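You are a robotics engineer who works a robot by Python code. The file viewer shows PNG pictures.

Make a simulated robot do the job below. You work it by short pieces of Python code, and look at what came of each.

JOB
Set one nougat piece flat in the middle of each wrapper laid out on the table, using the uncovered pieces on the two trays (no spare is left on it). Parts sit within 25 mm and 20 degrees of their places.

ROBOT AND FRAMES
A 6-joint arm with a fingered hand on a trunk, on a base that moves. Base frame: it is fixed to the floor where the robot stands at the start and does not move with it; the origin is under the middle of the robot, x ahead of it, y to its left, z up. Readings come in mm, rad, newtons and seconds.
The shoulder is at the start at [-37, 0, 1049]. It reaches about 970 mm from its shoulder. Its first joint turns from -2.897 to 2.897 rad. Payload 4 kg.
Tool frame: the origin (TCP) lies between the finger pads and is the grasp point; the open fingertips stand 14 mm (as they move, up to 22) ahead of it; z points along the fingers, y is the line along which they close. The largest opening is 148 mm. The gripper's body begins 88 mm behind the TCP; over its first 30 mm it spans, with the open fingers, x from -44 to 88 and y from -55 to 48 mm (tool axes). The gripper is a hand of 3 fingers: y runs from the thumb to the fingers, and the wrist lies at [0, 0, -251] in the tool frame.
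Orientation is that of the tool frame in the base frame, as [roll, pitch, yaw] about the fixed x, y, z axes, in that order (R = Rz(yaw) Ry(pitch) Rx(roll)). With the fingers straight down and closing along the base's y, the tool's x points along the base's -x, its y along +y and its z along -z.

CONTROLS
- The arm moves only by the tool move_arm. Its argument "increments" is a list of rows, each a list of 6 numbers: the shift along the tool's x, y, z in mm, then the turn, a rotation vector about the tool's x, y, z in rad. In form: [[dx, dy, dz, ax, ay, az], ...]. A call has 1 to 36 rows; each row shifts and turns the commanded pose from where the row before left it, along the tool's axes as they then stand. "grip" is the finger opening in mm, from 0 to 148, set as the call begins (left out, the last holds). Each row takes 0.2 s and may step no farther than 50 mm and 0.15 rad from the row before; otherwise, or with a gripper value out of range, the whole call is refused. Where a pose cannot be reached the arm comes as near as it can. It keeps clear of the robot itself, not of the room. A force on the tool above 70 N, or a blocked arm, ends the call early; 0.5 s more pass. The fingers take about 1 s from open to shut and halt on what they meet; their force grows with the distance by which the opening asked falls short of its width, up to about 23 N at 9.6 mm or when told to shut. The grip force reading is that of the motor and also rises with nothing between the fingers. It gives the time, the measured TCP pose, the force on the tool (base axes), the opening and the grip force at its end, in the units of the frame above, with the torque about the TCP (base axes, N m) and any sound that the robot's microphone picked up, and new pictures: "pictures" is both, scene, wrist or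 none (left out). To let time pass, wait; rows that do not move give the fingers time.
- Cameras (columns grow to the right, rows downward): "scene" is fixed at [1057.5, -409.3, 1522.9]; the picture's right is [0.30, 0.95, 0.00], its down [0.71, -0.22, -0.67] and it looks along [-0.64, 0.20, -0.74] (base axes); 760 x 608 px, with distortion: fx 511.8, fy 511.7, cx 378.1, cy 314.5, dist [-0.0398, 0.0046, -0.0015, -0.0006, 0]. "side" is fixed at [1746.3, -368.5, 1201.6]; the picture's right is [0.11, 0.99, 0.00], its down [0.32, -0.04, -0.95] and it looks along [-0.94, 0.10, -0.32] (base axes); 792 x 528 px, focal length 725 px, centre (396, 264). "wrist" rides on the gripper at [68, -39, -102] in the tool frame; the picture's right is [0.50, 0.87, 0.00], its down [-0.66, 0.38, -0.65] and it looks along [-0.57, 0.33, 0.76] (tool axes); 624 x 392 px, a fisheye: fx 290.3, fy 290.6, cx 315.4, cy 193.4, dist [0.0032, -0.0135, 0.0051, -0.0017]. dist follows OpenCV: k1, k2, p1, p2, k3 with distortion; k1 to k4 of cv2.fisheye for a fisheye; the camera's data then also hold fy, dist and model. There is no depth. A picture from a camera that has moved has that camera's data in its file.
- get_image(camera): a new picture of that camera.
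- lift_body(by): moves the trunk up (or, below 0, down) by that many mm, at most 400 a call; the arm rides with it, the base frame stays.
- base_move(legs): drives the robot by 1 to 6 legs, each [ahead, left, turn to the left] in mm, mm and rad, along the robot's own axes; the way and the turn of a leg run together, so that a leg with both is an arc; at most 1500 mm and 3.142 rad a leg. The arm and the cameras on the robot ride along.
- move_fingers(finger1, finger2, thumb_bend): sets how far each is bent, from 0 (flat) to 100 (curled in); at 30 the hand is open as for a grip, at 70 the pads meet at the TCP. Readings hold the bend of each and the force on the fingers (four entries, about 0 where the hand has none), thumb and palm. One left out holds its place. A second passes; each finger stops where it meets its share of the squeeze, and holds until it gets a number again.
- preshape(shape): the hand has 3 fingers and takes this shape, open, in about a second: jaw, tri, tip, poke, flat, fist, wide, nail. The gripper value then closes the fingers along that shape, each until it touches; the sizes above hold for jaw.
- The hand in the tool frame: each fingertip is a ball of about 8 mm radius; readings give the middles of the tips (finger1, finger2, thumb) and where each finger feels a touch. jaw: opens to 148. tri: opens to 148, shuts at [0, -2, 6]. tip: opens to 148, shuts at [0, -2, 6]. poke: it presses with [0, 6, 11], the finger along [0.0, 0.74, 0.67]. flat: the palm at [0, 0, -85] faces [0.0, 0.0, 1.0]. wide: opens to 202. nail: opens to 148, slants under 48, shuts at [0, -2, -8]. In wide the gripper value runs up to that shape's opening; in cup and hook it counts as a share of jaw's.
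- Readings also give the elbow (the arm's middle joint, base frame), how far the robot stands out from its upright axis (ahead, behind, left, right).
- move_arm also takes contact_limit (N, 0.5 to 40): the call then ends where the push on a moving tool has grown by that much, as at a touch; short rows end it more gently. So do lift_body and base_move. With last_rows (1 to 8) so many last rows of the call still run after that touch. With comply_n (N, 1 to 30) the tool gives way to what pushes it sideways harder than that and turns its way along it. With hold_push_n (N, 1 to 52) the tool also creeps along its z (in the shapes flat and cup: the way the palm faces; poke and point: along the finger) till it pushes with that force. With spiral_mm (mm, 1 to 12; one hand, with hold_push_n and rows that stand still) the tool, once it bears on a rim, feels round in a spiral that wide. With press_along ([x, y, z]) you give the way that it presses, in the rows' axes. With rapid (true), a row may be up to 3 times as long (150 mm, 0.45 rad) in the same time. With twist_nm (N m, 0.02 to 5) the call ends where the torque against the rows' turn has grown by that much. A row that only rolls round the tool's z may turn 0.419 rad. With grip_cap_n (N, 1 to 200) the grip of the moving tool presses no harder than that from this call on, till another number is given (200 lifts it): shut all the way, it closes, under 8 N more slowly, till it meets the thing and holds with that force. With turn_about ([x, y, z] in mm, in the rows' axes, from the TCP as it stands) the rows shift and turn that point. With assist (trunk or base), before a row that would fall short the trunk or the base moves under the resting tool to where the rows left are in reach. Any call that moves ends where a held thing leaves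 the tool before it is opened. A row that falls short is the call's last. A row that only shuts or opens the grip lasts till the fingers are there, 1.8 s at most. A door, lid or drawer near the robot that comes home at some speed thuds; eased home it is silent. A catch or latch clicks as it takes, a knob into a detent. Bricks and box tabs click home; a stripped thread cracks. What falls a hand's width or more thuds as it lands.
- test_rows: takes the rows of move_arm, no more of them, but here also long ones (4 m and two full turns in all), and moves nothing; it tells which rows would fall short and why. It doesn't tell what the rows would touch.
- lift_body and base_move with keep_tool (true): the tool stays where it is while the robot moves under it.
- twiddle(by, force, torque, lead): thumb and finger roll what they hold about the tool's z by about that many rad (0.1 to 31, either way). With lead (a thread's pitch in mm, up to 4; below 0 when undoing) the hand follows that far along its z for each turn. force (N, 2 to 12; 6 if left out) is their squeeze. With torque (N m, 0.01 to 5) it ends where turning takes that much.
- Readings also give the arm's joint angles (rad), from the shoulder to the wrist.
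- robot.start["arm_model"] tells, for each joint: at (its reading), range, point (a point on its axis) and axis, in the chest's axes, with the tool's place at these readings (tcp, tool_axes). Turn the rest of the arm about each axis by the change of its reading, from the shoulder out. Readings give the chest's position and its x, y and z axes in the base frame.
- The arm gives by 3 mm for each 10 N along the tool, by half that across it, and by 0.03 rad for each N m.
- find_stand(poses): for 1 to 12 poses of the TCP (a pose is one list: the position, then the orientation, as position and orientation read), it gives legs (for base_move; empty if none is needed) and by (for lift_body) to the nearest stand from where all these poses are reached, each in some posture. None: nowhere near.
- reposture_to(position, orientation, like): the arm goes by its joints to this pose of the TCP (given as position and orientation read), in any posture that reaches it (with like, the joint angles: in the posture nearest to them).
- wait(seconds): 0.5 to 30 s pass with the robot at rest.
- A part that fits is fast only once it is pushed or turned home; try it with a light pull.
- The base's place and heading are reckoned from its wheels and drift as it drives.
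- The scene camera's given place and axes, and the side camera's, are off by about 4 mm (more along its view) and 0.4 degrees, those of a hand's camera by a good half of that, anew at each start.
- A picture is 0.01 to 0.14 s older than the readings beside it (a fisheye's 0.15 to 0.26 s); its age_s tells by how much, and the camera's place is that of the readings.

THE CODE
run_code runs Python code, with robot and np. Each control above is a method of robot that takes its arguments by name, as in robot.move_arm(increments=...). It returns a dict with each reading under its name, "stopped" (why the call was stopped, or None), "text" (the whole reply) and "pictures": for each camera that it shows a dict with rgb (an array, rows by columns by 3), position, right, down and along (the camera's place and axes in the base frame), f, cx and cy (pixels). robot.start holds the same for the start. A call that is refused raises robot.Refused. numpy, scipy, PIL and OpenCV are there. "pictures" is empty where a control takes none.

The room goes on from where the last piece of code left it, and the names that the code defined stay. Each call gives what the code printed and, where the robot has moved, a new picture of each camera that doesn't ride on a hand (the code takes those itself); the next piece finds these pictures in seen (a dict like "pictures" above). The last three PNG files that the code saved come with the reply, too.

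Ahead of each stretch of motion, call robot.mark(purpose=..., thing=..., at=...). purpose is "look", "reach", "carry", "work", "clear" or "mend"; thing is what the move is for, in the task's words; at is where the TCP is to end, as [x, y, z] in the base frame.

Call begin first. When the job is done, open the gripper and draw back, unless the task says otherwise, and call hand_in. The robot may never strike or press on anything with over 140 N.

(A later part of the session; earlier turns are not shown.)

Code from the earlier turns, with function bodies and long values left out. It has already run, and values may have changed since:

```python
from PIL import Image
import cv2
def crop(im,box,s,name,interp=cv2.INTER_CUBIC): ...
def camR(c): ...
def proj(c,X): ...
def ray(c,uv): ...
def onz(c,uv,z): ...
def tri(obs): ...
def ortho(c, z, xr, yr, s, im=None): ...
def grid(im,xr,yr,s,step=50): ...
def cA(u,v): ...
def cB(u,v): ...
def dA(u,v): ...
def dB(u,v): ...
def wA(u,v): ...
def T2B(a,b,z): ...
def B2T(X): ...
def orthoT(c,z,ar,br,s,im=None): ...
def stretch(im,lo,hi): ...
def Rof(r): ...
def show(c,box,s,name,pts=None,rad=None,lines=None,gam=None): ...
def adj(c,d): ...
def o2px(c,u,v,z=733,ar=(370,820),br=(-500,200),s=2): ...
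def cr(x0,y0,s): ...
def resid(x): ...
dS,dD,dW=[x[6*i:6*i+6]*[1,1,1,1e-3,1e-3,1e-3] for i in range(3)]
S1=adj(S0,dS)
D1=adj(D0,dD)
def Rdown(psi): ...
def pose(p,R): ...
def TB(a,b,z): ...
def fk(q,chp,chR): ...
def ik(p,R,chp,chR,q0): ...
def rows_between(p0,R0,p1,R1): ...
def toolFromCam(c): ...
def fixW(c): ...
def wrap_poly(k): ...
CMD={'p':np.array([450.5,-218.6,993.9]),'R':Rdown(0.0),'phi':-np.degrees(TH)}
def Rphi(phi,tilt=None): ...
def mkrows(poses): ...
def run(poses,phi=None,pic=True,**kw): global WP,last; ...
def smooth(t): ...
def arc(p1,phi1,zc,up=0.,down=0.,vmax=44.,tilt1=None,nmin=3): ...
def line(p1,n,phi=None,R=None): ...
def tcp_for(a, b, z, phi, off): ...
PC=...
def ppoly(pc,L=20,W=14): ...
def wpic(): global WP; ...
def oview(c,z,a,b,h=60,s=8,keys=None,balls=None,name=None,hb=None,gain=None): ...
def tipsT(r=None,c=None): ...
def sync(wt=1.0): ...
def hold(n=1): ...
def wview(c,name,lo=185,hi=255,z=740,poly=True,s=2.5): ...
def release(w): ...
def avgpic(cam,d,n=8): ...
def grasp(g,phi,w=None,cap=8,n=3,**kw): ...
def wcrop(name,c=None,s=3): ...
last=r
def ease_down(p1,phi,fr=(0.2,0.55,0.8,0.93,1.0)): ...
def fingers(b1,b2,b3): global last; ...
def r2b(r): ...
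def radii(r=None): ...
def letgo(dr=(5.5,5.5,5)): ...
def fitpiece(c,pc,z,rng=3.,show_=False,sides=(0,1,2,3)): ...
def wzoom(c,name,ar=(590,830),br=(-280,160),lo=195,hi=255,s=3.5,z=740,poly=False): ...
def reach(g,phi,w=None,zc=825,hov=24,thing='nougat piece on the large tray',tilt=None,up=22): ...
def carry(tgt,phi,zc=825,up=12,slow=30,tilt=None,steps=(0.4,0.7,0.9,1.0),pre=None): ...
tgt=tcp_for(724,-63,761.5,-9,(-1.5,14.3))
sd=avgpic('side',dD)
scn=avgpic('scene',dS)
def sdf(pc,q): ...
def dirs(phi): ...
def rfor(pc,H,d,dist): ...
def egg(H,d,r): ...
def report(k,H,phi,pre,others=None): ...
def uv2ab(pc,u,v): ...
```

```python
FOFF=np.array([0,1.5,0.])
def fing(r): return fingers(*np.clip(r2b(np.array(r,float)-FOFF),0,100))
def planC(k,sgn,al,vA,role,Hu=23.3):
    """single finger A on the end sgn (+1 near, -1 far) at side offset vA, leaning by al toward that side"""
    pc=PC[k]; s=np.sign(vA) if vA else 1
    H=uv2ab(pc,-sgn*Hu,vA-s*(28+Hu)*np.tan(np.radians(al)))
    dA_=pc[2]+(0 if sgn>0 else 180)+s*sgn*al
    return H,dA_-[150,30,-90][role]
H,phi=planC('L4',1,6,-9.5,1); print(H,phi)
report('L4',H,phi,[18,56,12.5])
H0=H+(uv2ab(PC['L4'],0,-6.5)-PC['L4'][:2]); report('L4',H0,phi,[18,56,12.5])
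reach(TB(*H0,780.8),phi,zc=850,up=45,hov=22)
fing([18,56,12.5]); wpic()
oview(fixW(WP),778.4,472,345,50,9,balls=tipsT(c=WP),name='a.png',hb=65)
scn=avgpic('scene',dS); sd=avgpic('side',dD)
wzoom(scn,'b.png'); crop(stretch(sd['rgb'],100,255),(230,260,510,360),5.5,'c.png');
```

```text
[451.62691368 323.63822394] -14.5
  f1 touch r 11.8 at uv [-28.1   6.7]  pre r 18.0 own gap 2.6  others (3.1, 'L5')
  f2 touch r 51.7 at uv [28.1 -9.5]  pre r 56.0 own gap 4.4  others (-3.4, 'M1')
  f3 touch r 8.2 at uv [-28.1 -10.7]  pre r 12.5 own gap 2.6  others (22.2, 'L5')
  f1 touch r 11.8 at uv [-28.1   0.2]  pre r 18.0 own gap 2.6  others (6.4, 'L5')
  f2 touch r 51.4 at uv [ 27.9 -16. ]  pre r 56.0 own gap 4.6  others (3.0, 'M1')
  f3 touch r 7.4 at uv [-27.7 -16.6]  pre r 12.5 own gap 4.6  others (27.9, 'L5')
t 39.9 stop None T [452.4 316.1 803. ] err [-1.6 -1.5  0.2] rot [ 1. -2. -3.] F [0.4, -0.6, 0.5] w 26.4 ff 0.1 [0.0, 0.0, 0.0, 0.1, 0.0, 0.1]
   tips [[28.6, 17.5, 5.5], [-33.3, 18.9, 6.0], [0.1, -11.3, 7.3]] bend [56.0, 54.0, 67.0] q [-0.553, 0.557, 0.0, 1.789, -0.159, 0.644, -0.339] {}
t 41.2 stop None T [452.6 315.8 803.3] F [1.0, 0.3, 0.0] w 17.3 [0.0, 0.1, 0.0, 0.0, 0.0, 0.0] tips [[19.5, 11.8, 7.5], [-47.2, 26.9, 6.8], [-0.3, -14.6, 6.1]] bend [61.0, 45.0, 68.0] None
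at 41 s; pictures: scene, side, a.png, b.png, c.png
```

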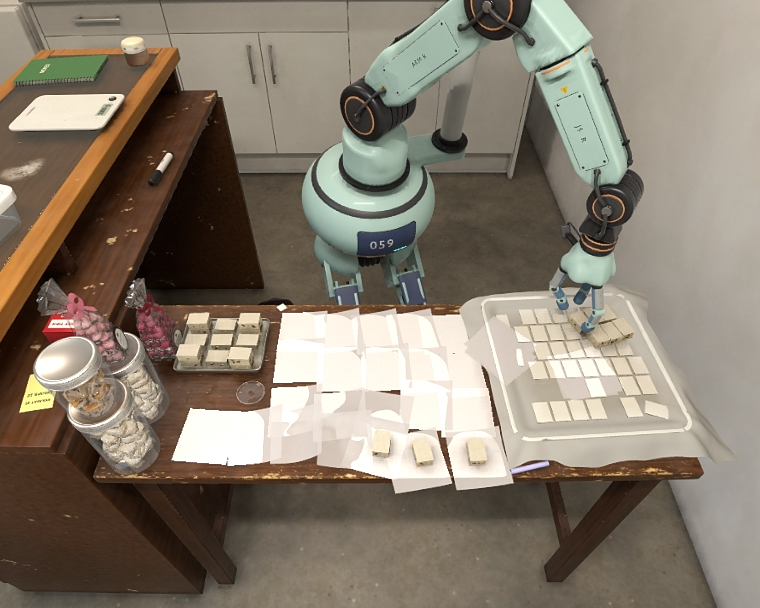

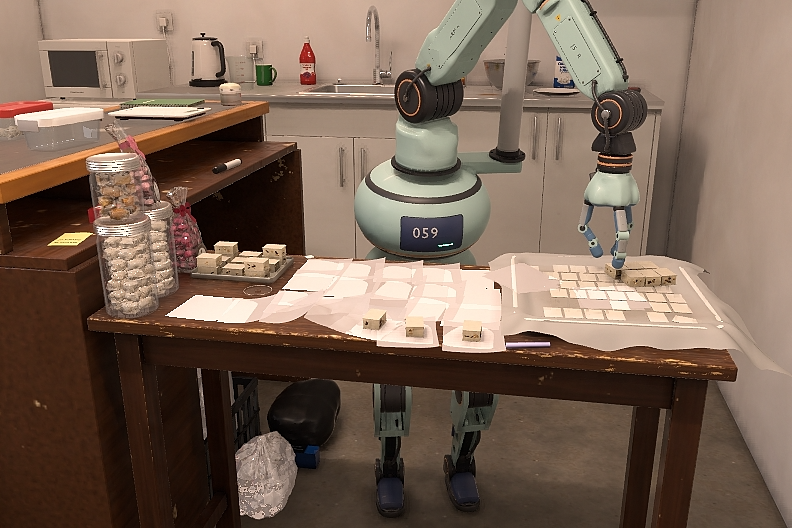

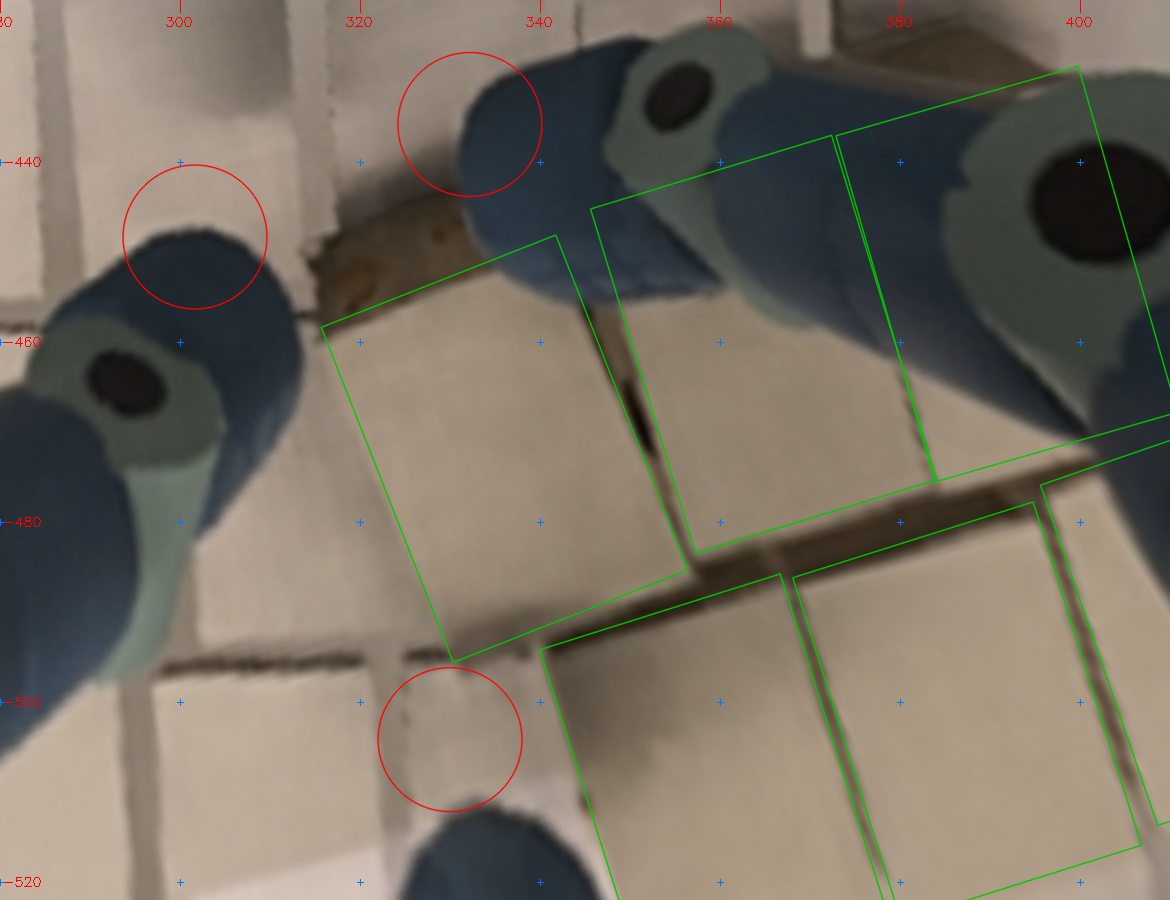

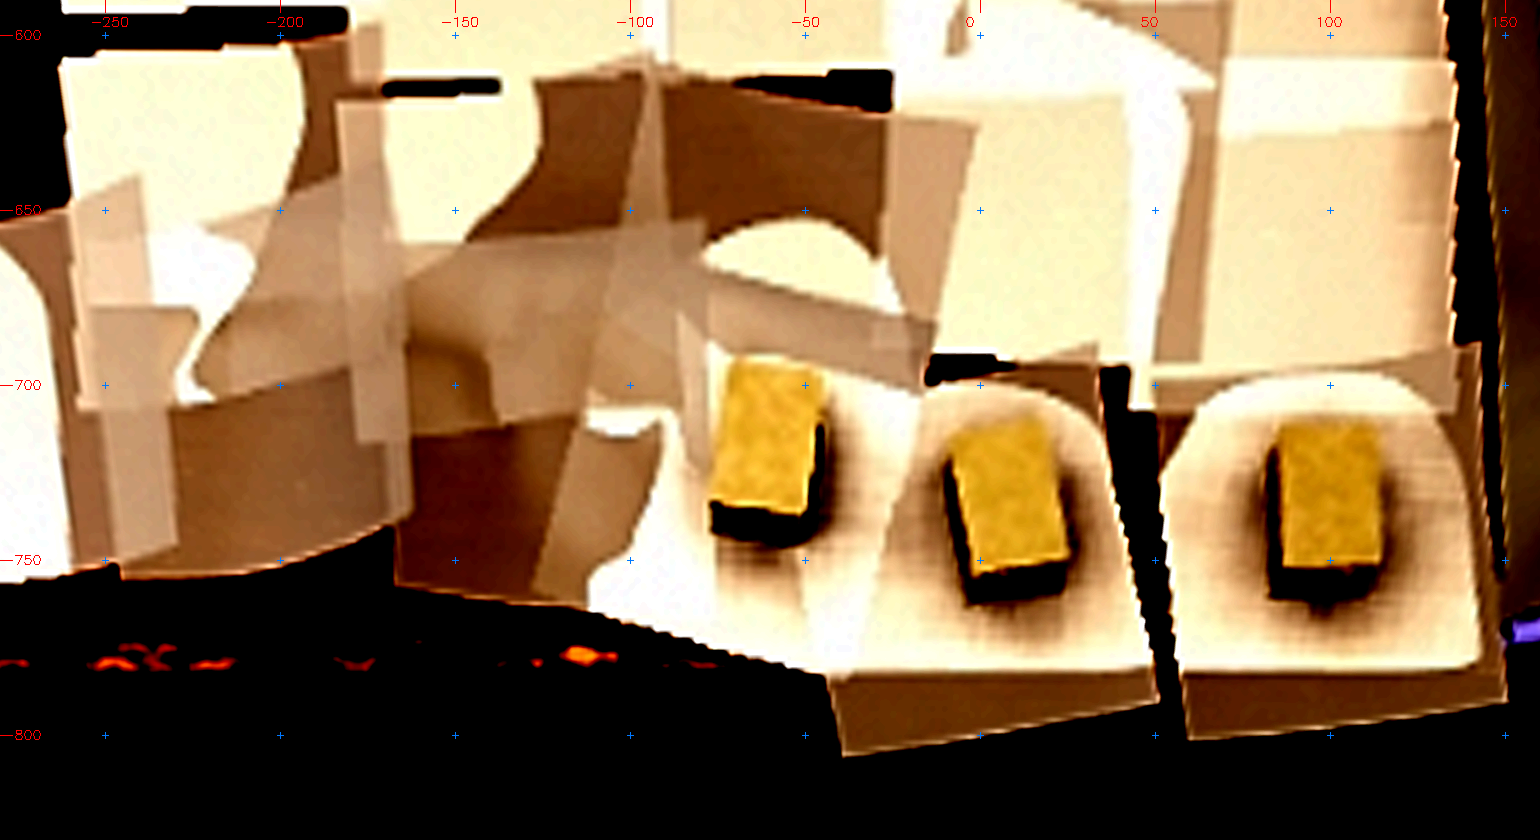

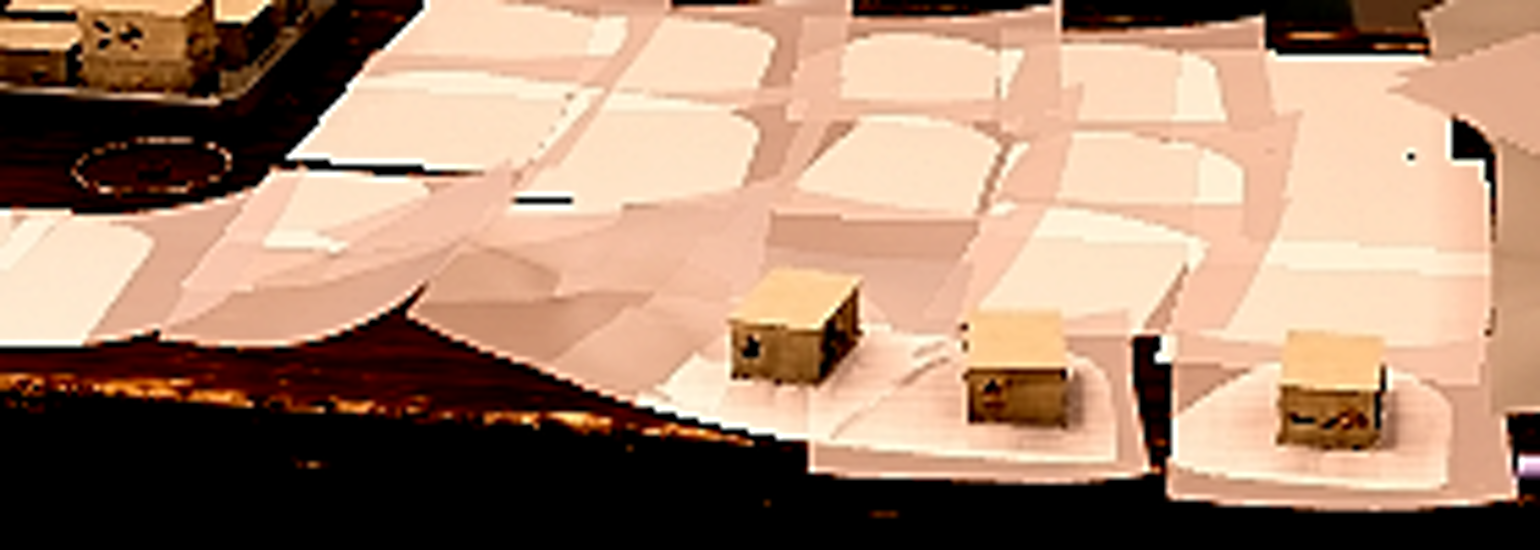

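```python
import re, ast
def tipsnow():
    t=robot.test_rows(increments=[[0,0,0,0,0,0]])['text']
    T=np.array(ast.literal_eval(t[t.index('[['):t.index(']]')+2]))
    return T
T=tipsnow(); print(B2T(T).round(1), ((T-CMD['p'])@CMD['R']).round(1))
print(last['text'])
wpic(); pc_,Rc_=toolFromCam(WP)
show(fixW(WP),(130,50,500,300),4,'a.png',np.array(last['fingertips'])@Rc_.T+pc_,8);
```

```text
[[437.8 334.1 796. ]
 [506.7 331.7 797. ]
 [450.6 303.5 797. ]] [[ 19.8  11.9   6.8]
 [-47.5  26.9   5.8]
 [ -0.2 -14.5   5.8]]
clock: 41.2
position: [526.6, 165.1, 803.3]
orientation: [3.138, 0.001, 2.58]
force: [1.0, 0.3, 0.0]
mean force: [0.19, -0.03, 0.01]
torque: [0.03, 0.0, -0.01]
grip_width: 17.3
finger_force: 0.0
shape: fingers
bend: [61.0, 45.0, 68.0]
finger forces: [0.0, 0.1, 0.0, 0.0, 0.0, 0.0]
fingertips: [[19.5, 11.8, 7.5], [-47.2, 26.9, 6.8], [-0.3, -14.6, 6.1]]
joint angles: [-0.553, 0.555, 0.0, 1.791, -0.157, 0.644, -0.34]
elbow: [334.5, 22.0, 1304.1]
trunk travel left (down, up): [-200.0, 117.0]
robot x, y, heading: [128.3, -99.9, 0.001]
stands out: [479.0, 309.0, 357.0, 260.0]
chest position: [58.9, -99.5, 1053.9]
chest axes: [[0.9839, -0.0009, -0.1789], [0.0009, 1.0, 0.0], [0.1789, -0.0002, 0.9839]]
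at 41 s; pictures: scene, side, a.png
```

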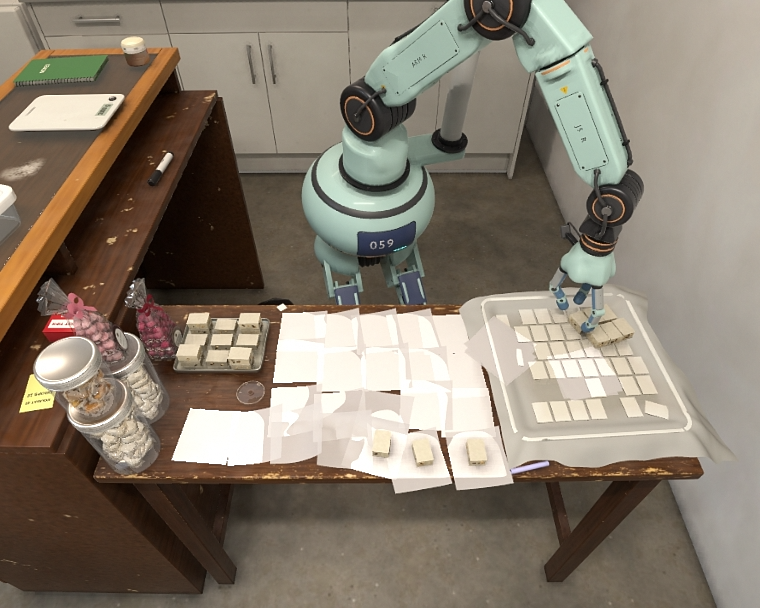

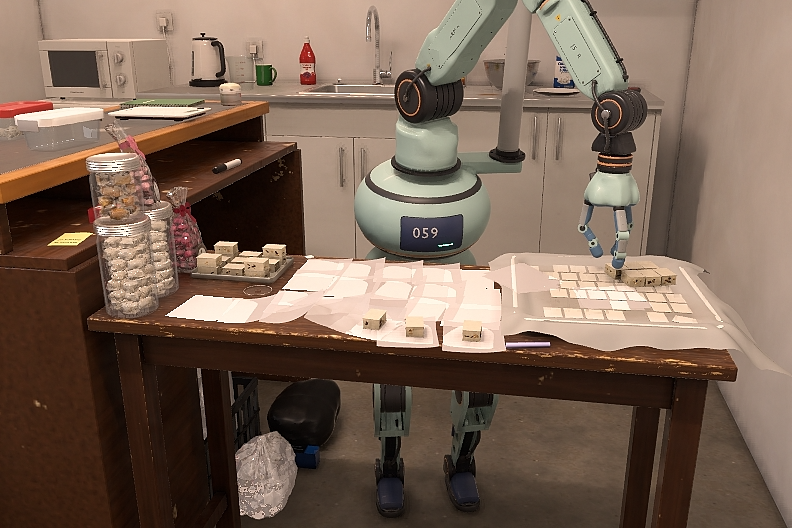

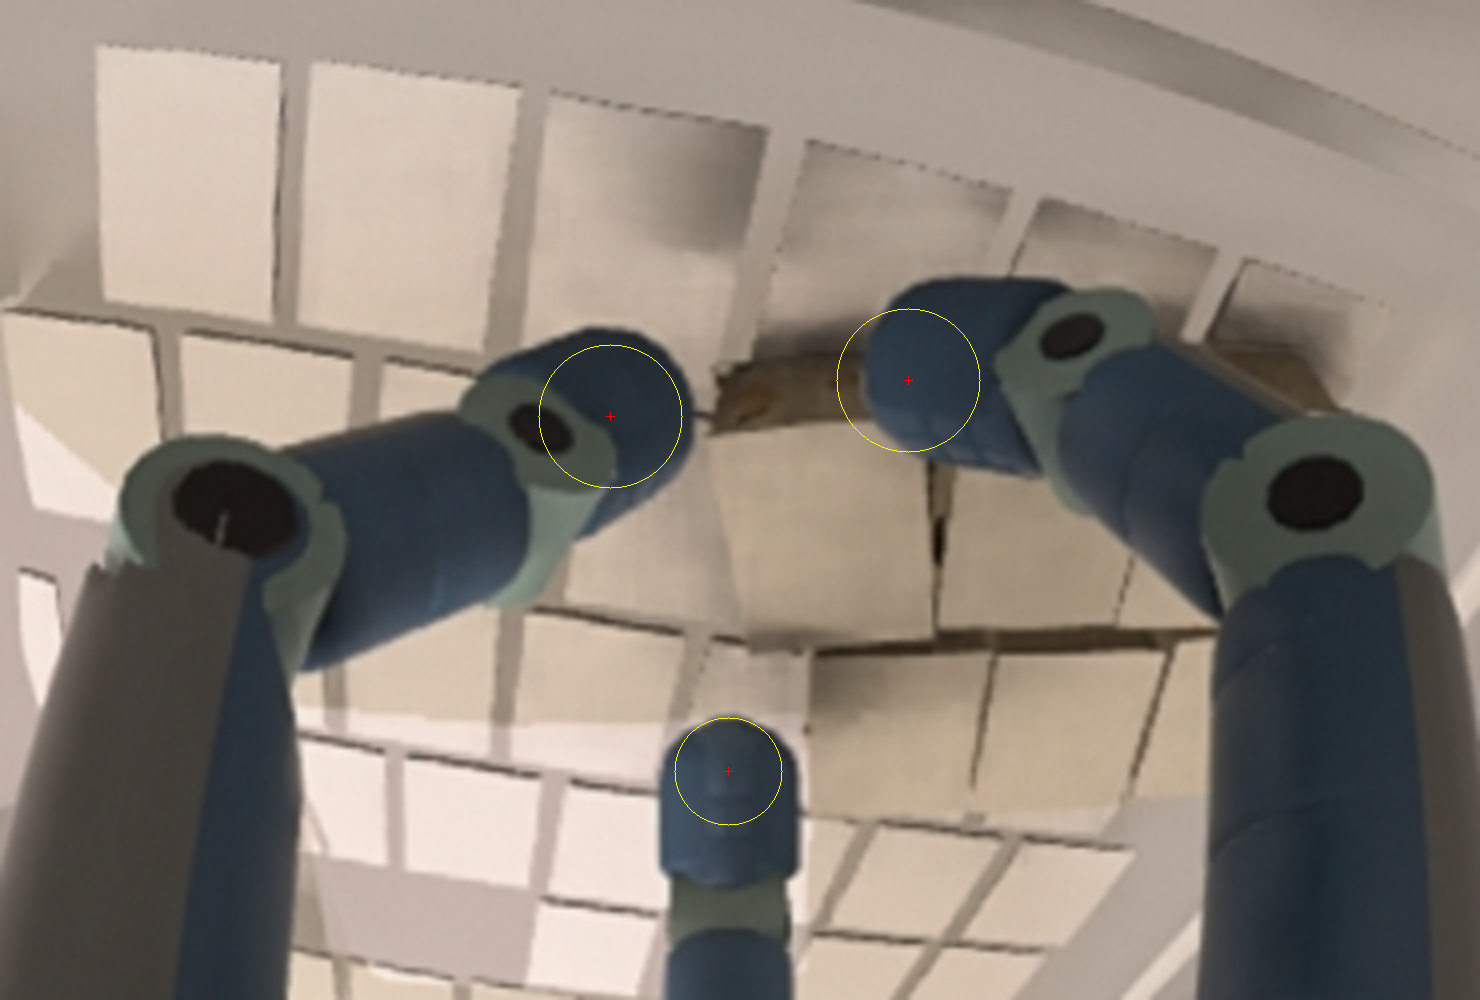

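```python
du=uv2ab(PC['L4'],1.6,0)-PC['L4'][:2]
ps=line(TB(*(H0+du),780.8),3,phi=phi)
ps+=[(TB(*(H0+du*.8+(H-H0)*.6),780.6),ps[-1][1]),(TB(*(H+du*.5),780.6),ps[-1][1])]
run(ps,phi=phi); wpic(); a1=WP; t1=tipsT(c=WP)
oview(fixW(WP),778.4,472,345,45,8,balls=t1,name='a.png',hb=60)
```

```text
t 42.6 stop None T [452.9 323.8 782.6] err [ 0.5 -0.2  2. ] rot [ 3. -3. -3.] F [0.2, 0.3, 0.4] w 14.0 ff 0.5 [0.1, 0.1, 0.1, 0.0, 0.1, 0.1]
   tips [[17.2, 10.4, 6.1], [-49.0, 28.3, 6.1], [-0.3, -14.6, 6.1]] bend [63.0, 44.0, 68.0] q [-0.56, 0.609, 0.0, 1.766, -0.166, 0.616, -0.323] {}
at 43 s; pictures: scene, side, a.png
```

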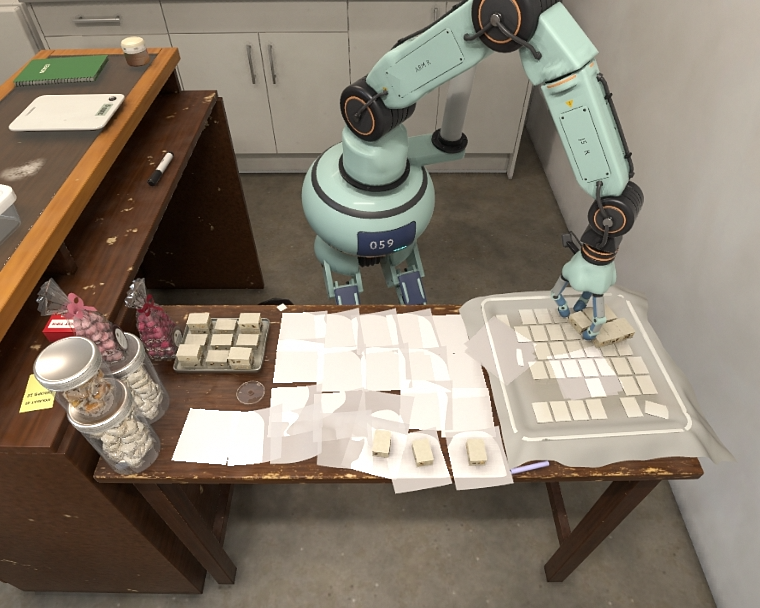

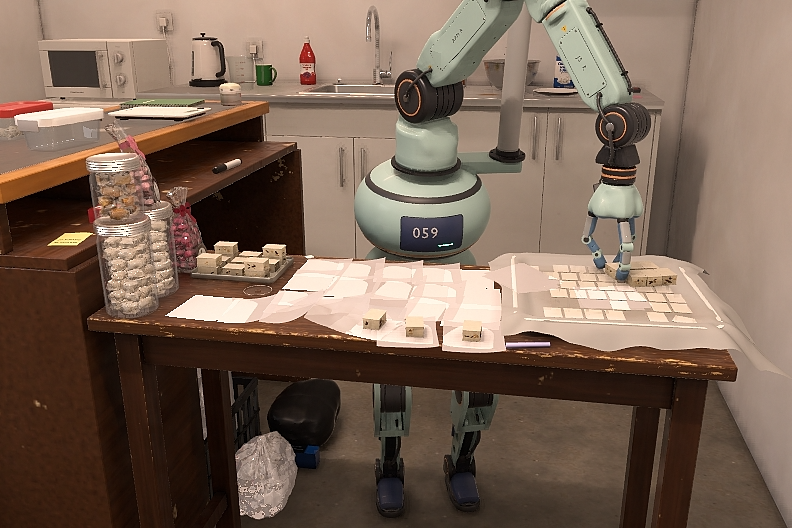

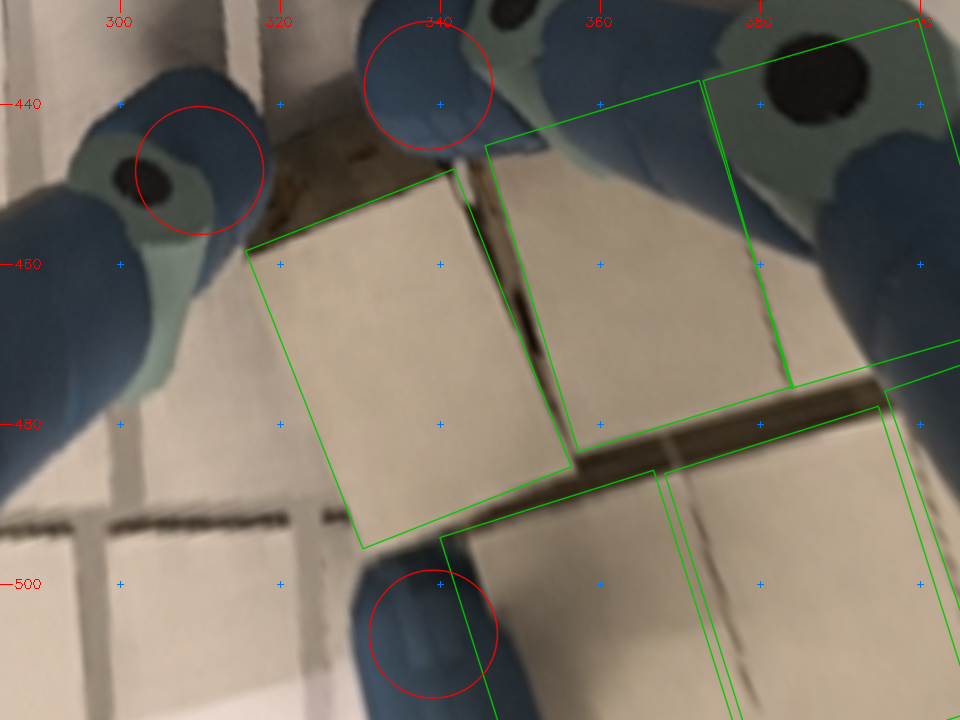

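```python
print(B2T(toolFromCam(WP)[0]))
sync(0.7)
run([(TB(*(H+du*.3),780.4),Rphi(phi))],phi=phi)
FOFF=np.array([1.5,1.5,1.5])
fing([10.5,46,7.5]); wpic()
oview(fixW(WP),778.4,472,345,45,8,balls=tipsT(c=WP),name='a.png',hb=60); wcrop('b.png')
```

```text
[451.62681867 324.07038217 781.3950323 ]
t 43.8 stop None T [451.2 323.8 781.7] err [-0.8 -0.   1.3] rot [ 3. -3. -3.] F [-0.7, 0.1, 0.7] w 14.0 ff 0.0 [0.0, 0.2, 0.0, 0.0, 0.0, 0.0]
   tips [[17.2, 10.4, 6.1], [-49.0, 28.3, 6.1], [-0.3, -14.6, 6.1]] bend [63.0, 44.0, 68.0] q [-0.56, 0.613, 0.0, 1.766, -0.166, 0.613, -0.323] {}
t 45.1 stop None T [451.1 323.7 781.7] F [0.4, -0.6, -1.2] w 0.4 [0.0, 3.5, 0.1, 0.0, 3.6, 0.0] tips [[10.1, 6.3, 5.7], [-43.2, 25.0, 6.0], [0.1, -6.1, 6.0]] bend [68.0, 48.0, 70.0] [None, [-38.2, 21.7, 5.8], [-3.9, -1.7, 5.8]]
at 45 s; pictures: scene, side, a.png, b.png
```

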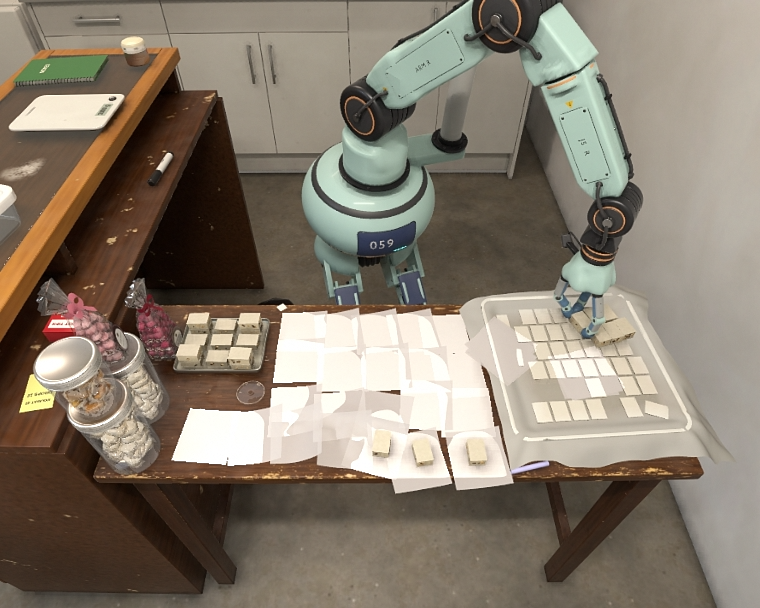

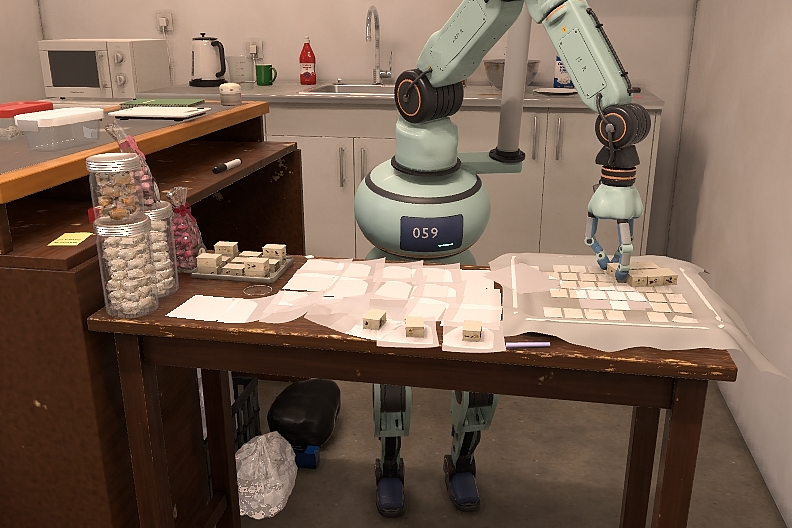

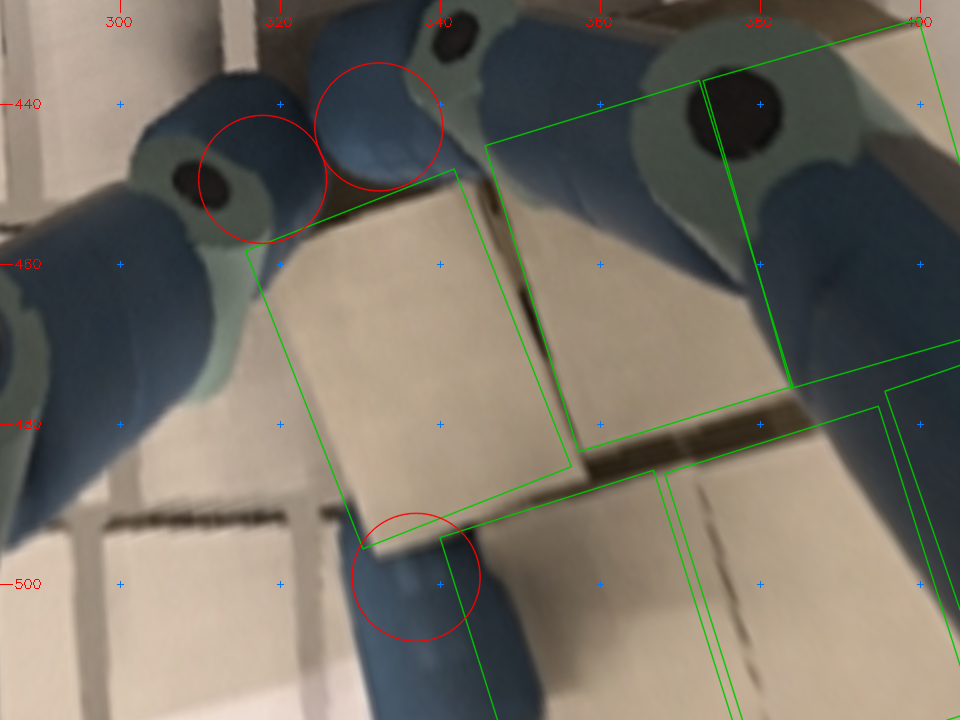

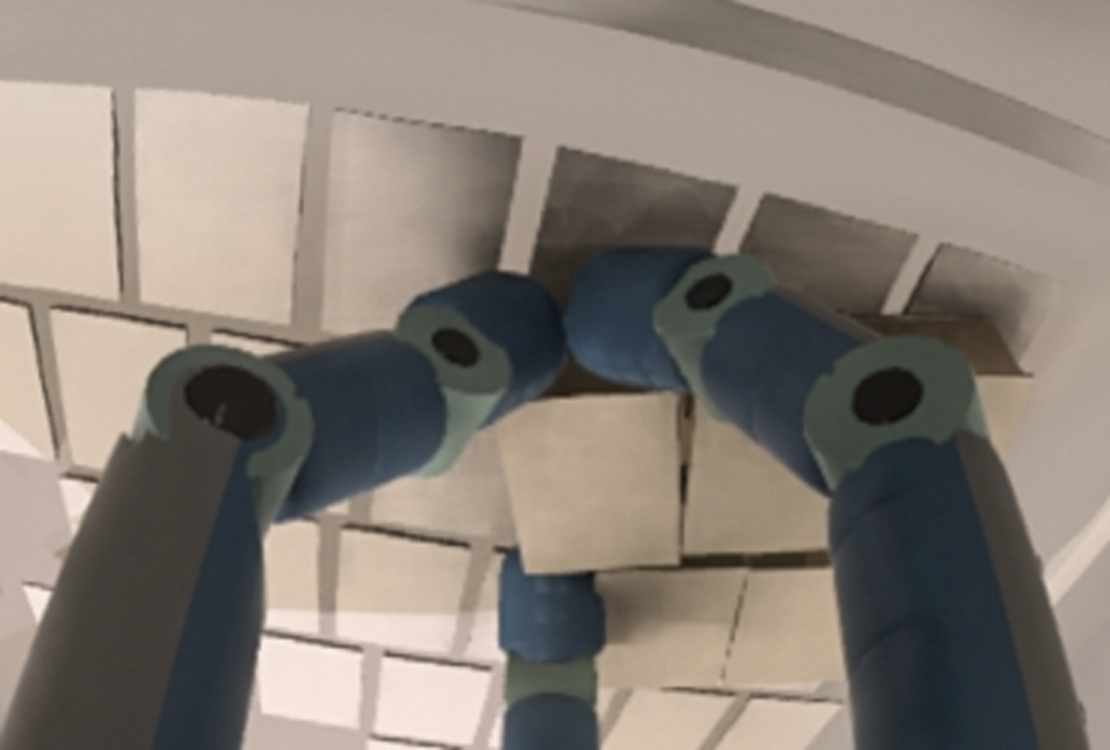

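```python
fingers(*r2b([6.5,41,7.5])); wpic(); wcrop('b.png')
```

```text
t 46.3 stop None T [451.2 323.8 781.9] F [-0.1, -0.3, 0.1] w 2.1 [3.2, 3.6, 0.1, 0.1, 0.4, 0.0] tips [[8.8, 5.1, 7.2], [-42.4, 24.0, 5.9], [0.1, -10.1, 7.5]] bend [69.0, 48.0, 70.0] [[4.0, 7.6, 6.7], [-36.9, 20.4, 6.3], [-6.1, -6.4, 6.9]]
at 46 s; pictures: scene, side, b.png
```

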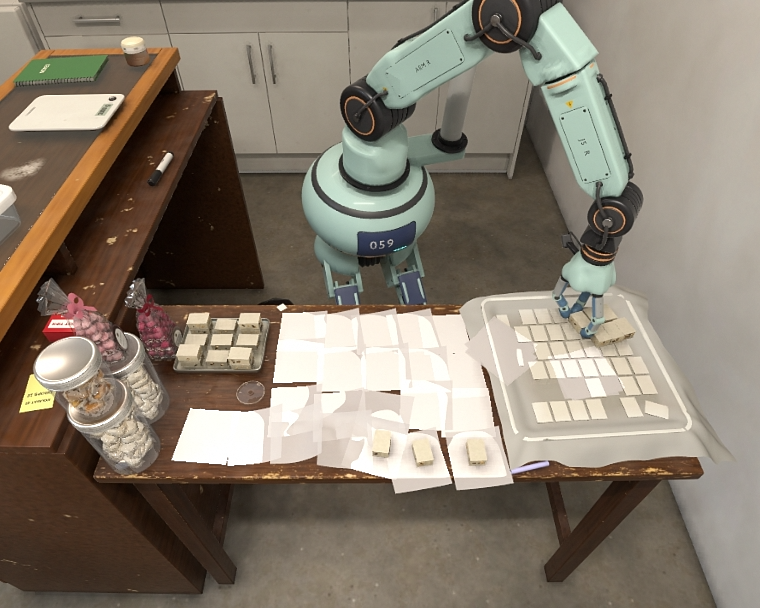

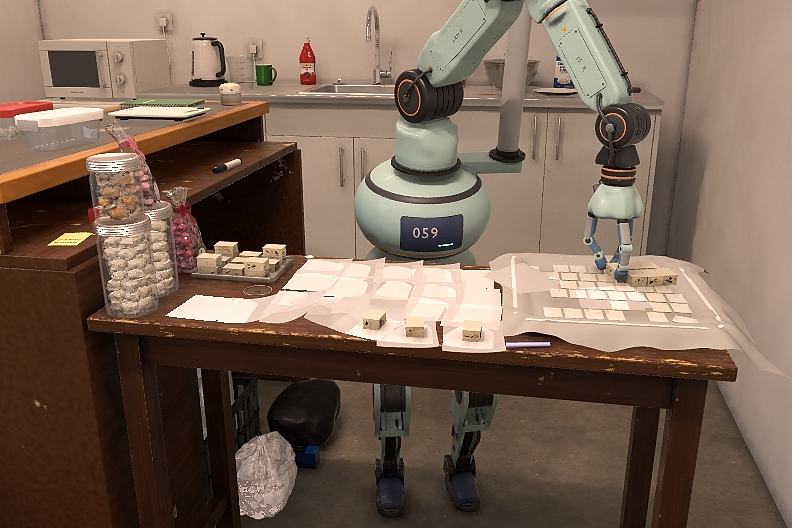

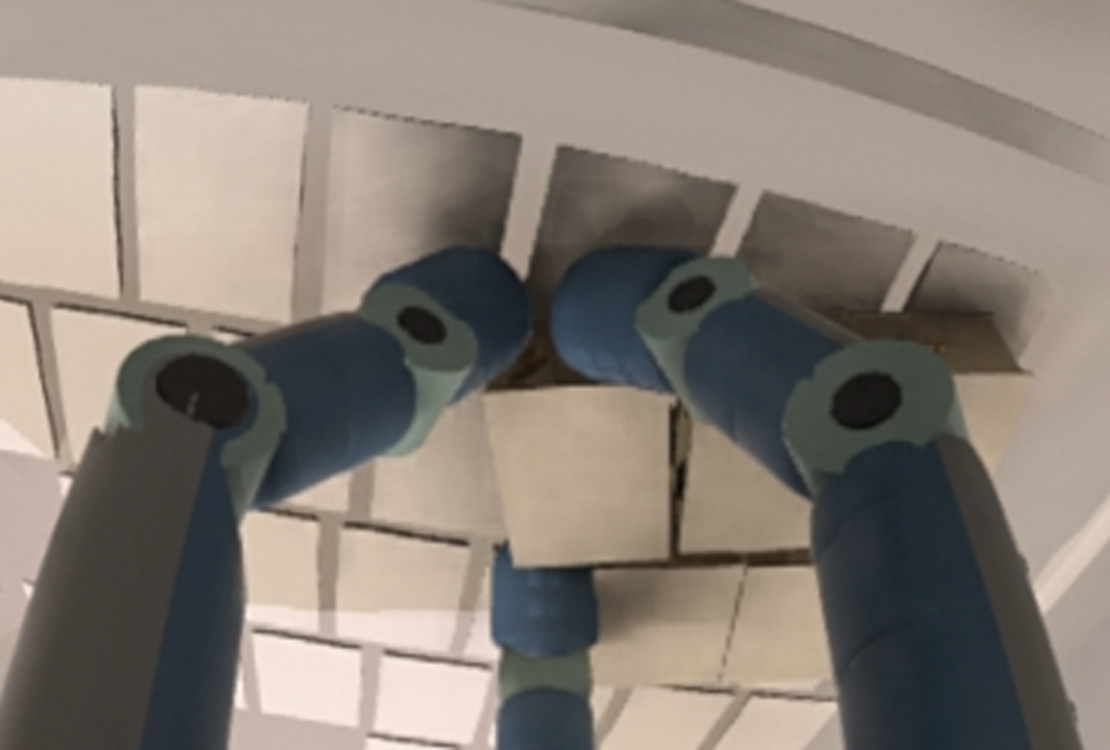

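```python
def wfull(name,c=None): Image.fromarray(cv2.resize((c or WP)['rgb'],None,fx=2.2,fy=2.2,interpolation=cv2.INTER_CUBIC)).save(name)
del PC['L4']
tgt=tcp_for(716,-123,760.8,-33,(-14.9,16.3))
carry(tgt,-33,zc=838,up=22,slow=46,steps=(.3,.54,.73,.86,.95,1))
wfull('a.png')
sd=avgpic('side',dD); crop(stretch(sd['rgb'],60,255),(230,260,450,360),7,'b.png');
```

```text
t 50.8 stop None T [ 696.2 -126.8  760.2] err [ 1.5  1.7 -0.6] rot [ 2. -2.  5.] F [0.2, 0.3, -0.2] w 1.6 ff 3.0 [2.6, 3.5, 0.1, 0.0, 0.9, 0.0]
   tips [[8.2, 5.4, 5.9], [-42.4, 24.0, 5.9], [0.9, -9.3, 6.6]] bend [69.0, 48.0, 70.0] q [0.408, 0.764, 0.0, 1.475, 0.112, 0.738, -1.182] {'touch': [[2.7, 7.9, 6.0], [-36.8, 21.5, 6.2], [-6.3, -4.8, 7.4]]}
at 51 s; pictures: scene, side, a.png, b.png
```

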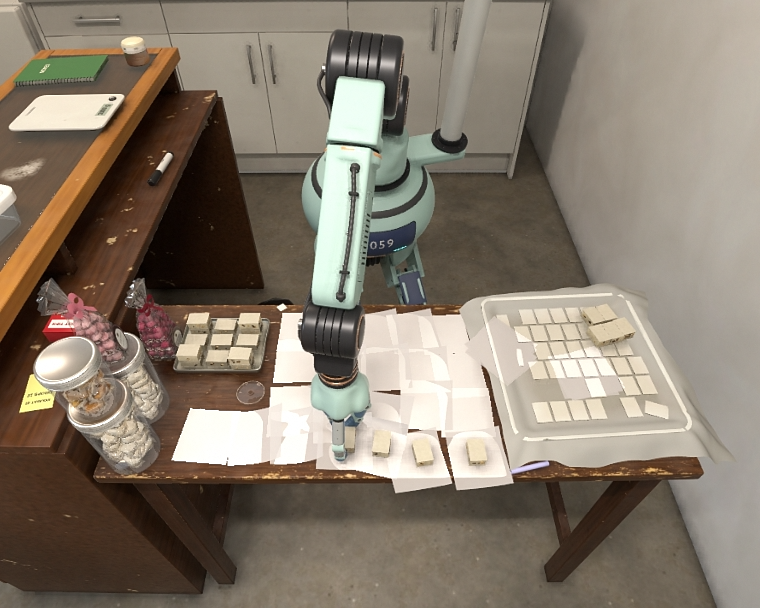

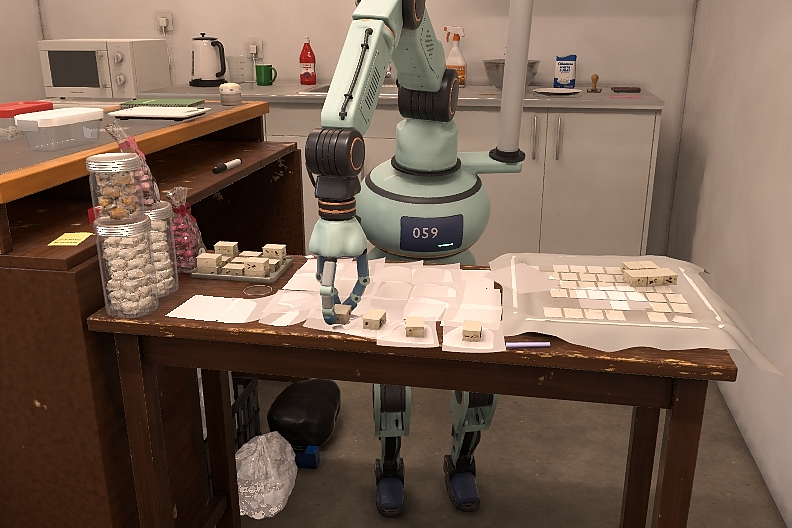

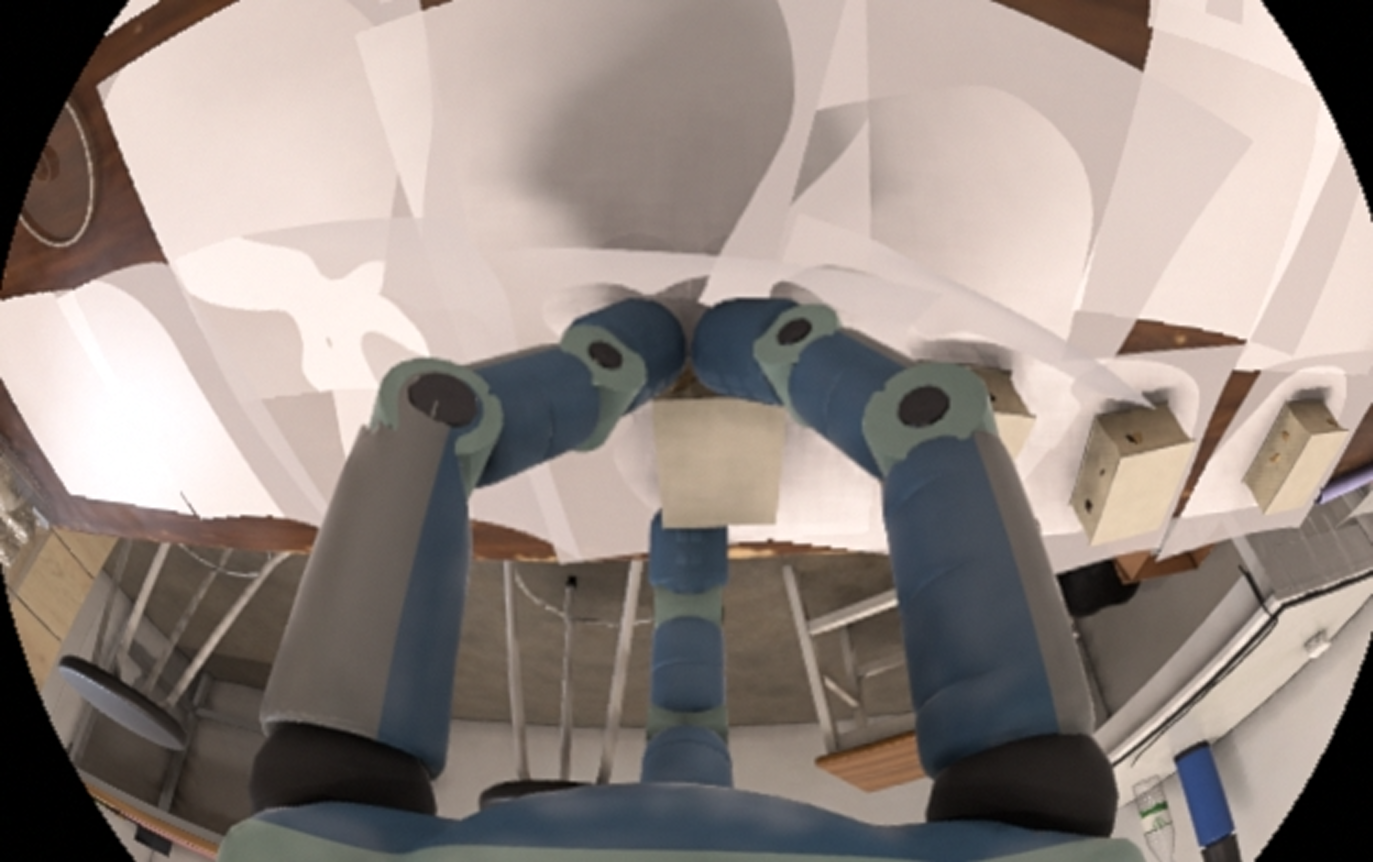

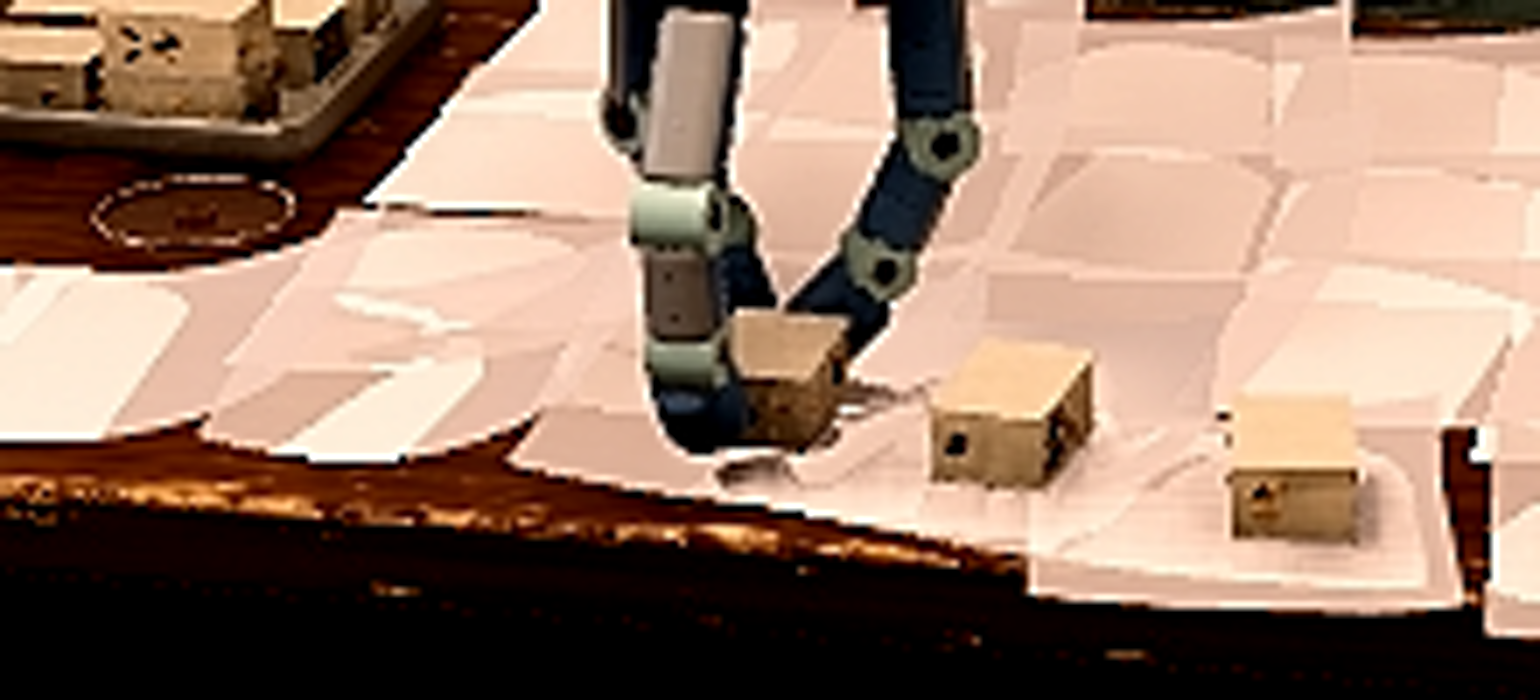

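```python
letgo((5.5,6,4)); 
scn=avgpic('scene',dS)
PC['M1']=(508.5,362,15,778.4); PC['M2']=(500.5,389.5,16,778.4); PC['M3']=(490,416.5,18,778.4)
for k in ['L5','L6','M1','M2','M3']:
    PC[k]=fitpiece(scn,PC[k],778.4); print(k,np.array(PC[k]))
oview(scn,778.4,480,385,60,8,name='c.png',hb=70); wpic(); wcrop('a.png')
```

```text
t 51.8 stop None T [ 696.2 -126.8  760.3] F [-0.7, 0.5, 0.0] w 9.9 [0.0, 0.0, 0.0, 0.0, 0.1, 0.0] tips [[12.5, 7.0, 5.5], [-49.0, 29.1, 6.2], [0.0, -13.8, 6.8]] bend [66.0, 44.0, 67.0] None
L5 [460.2 365.1  19.  778.4]
L6 [452.  393.   16.5 778.4]
M1 [507.  363.5  16.  778.4]
M2 [498.7 392.4  19.  778.4]
M3 [489.2 417.7  18.  778.4]
at 52 s; pictures: scene, side, c.png, a.png
```

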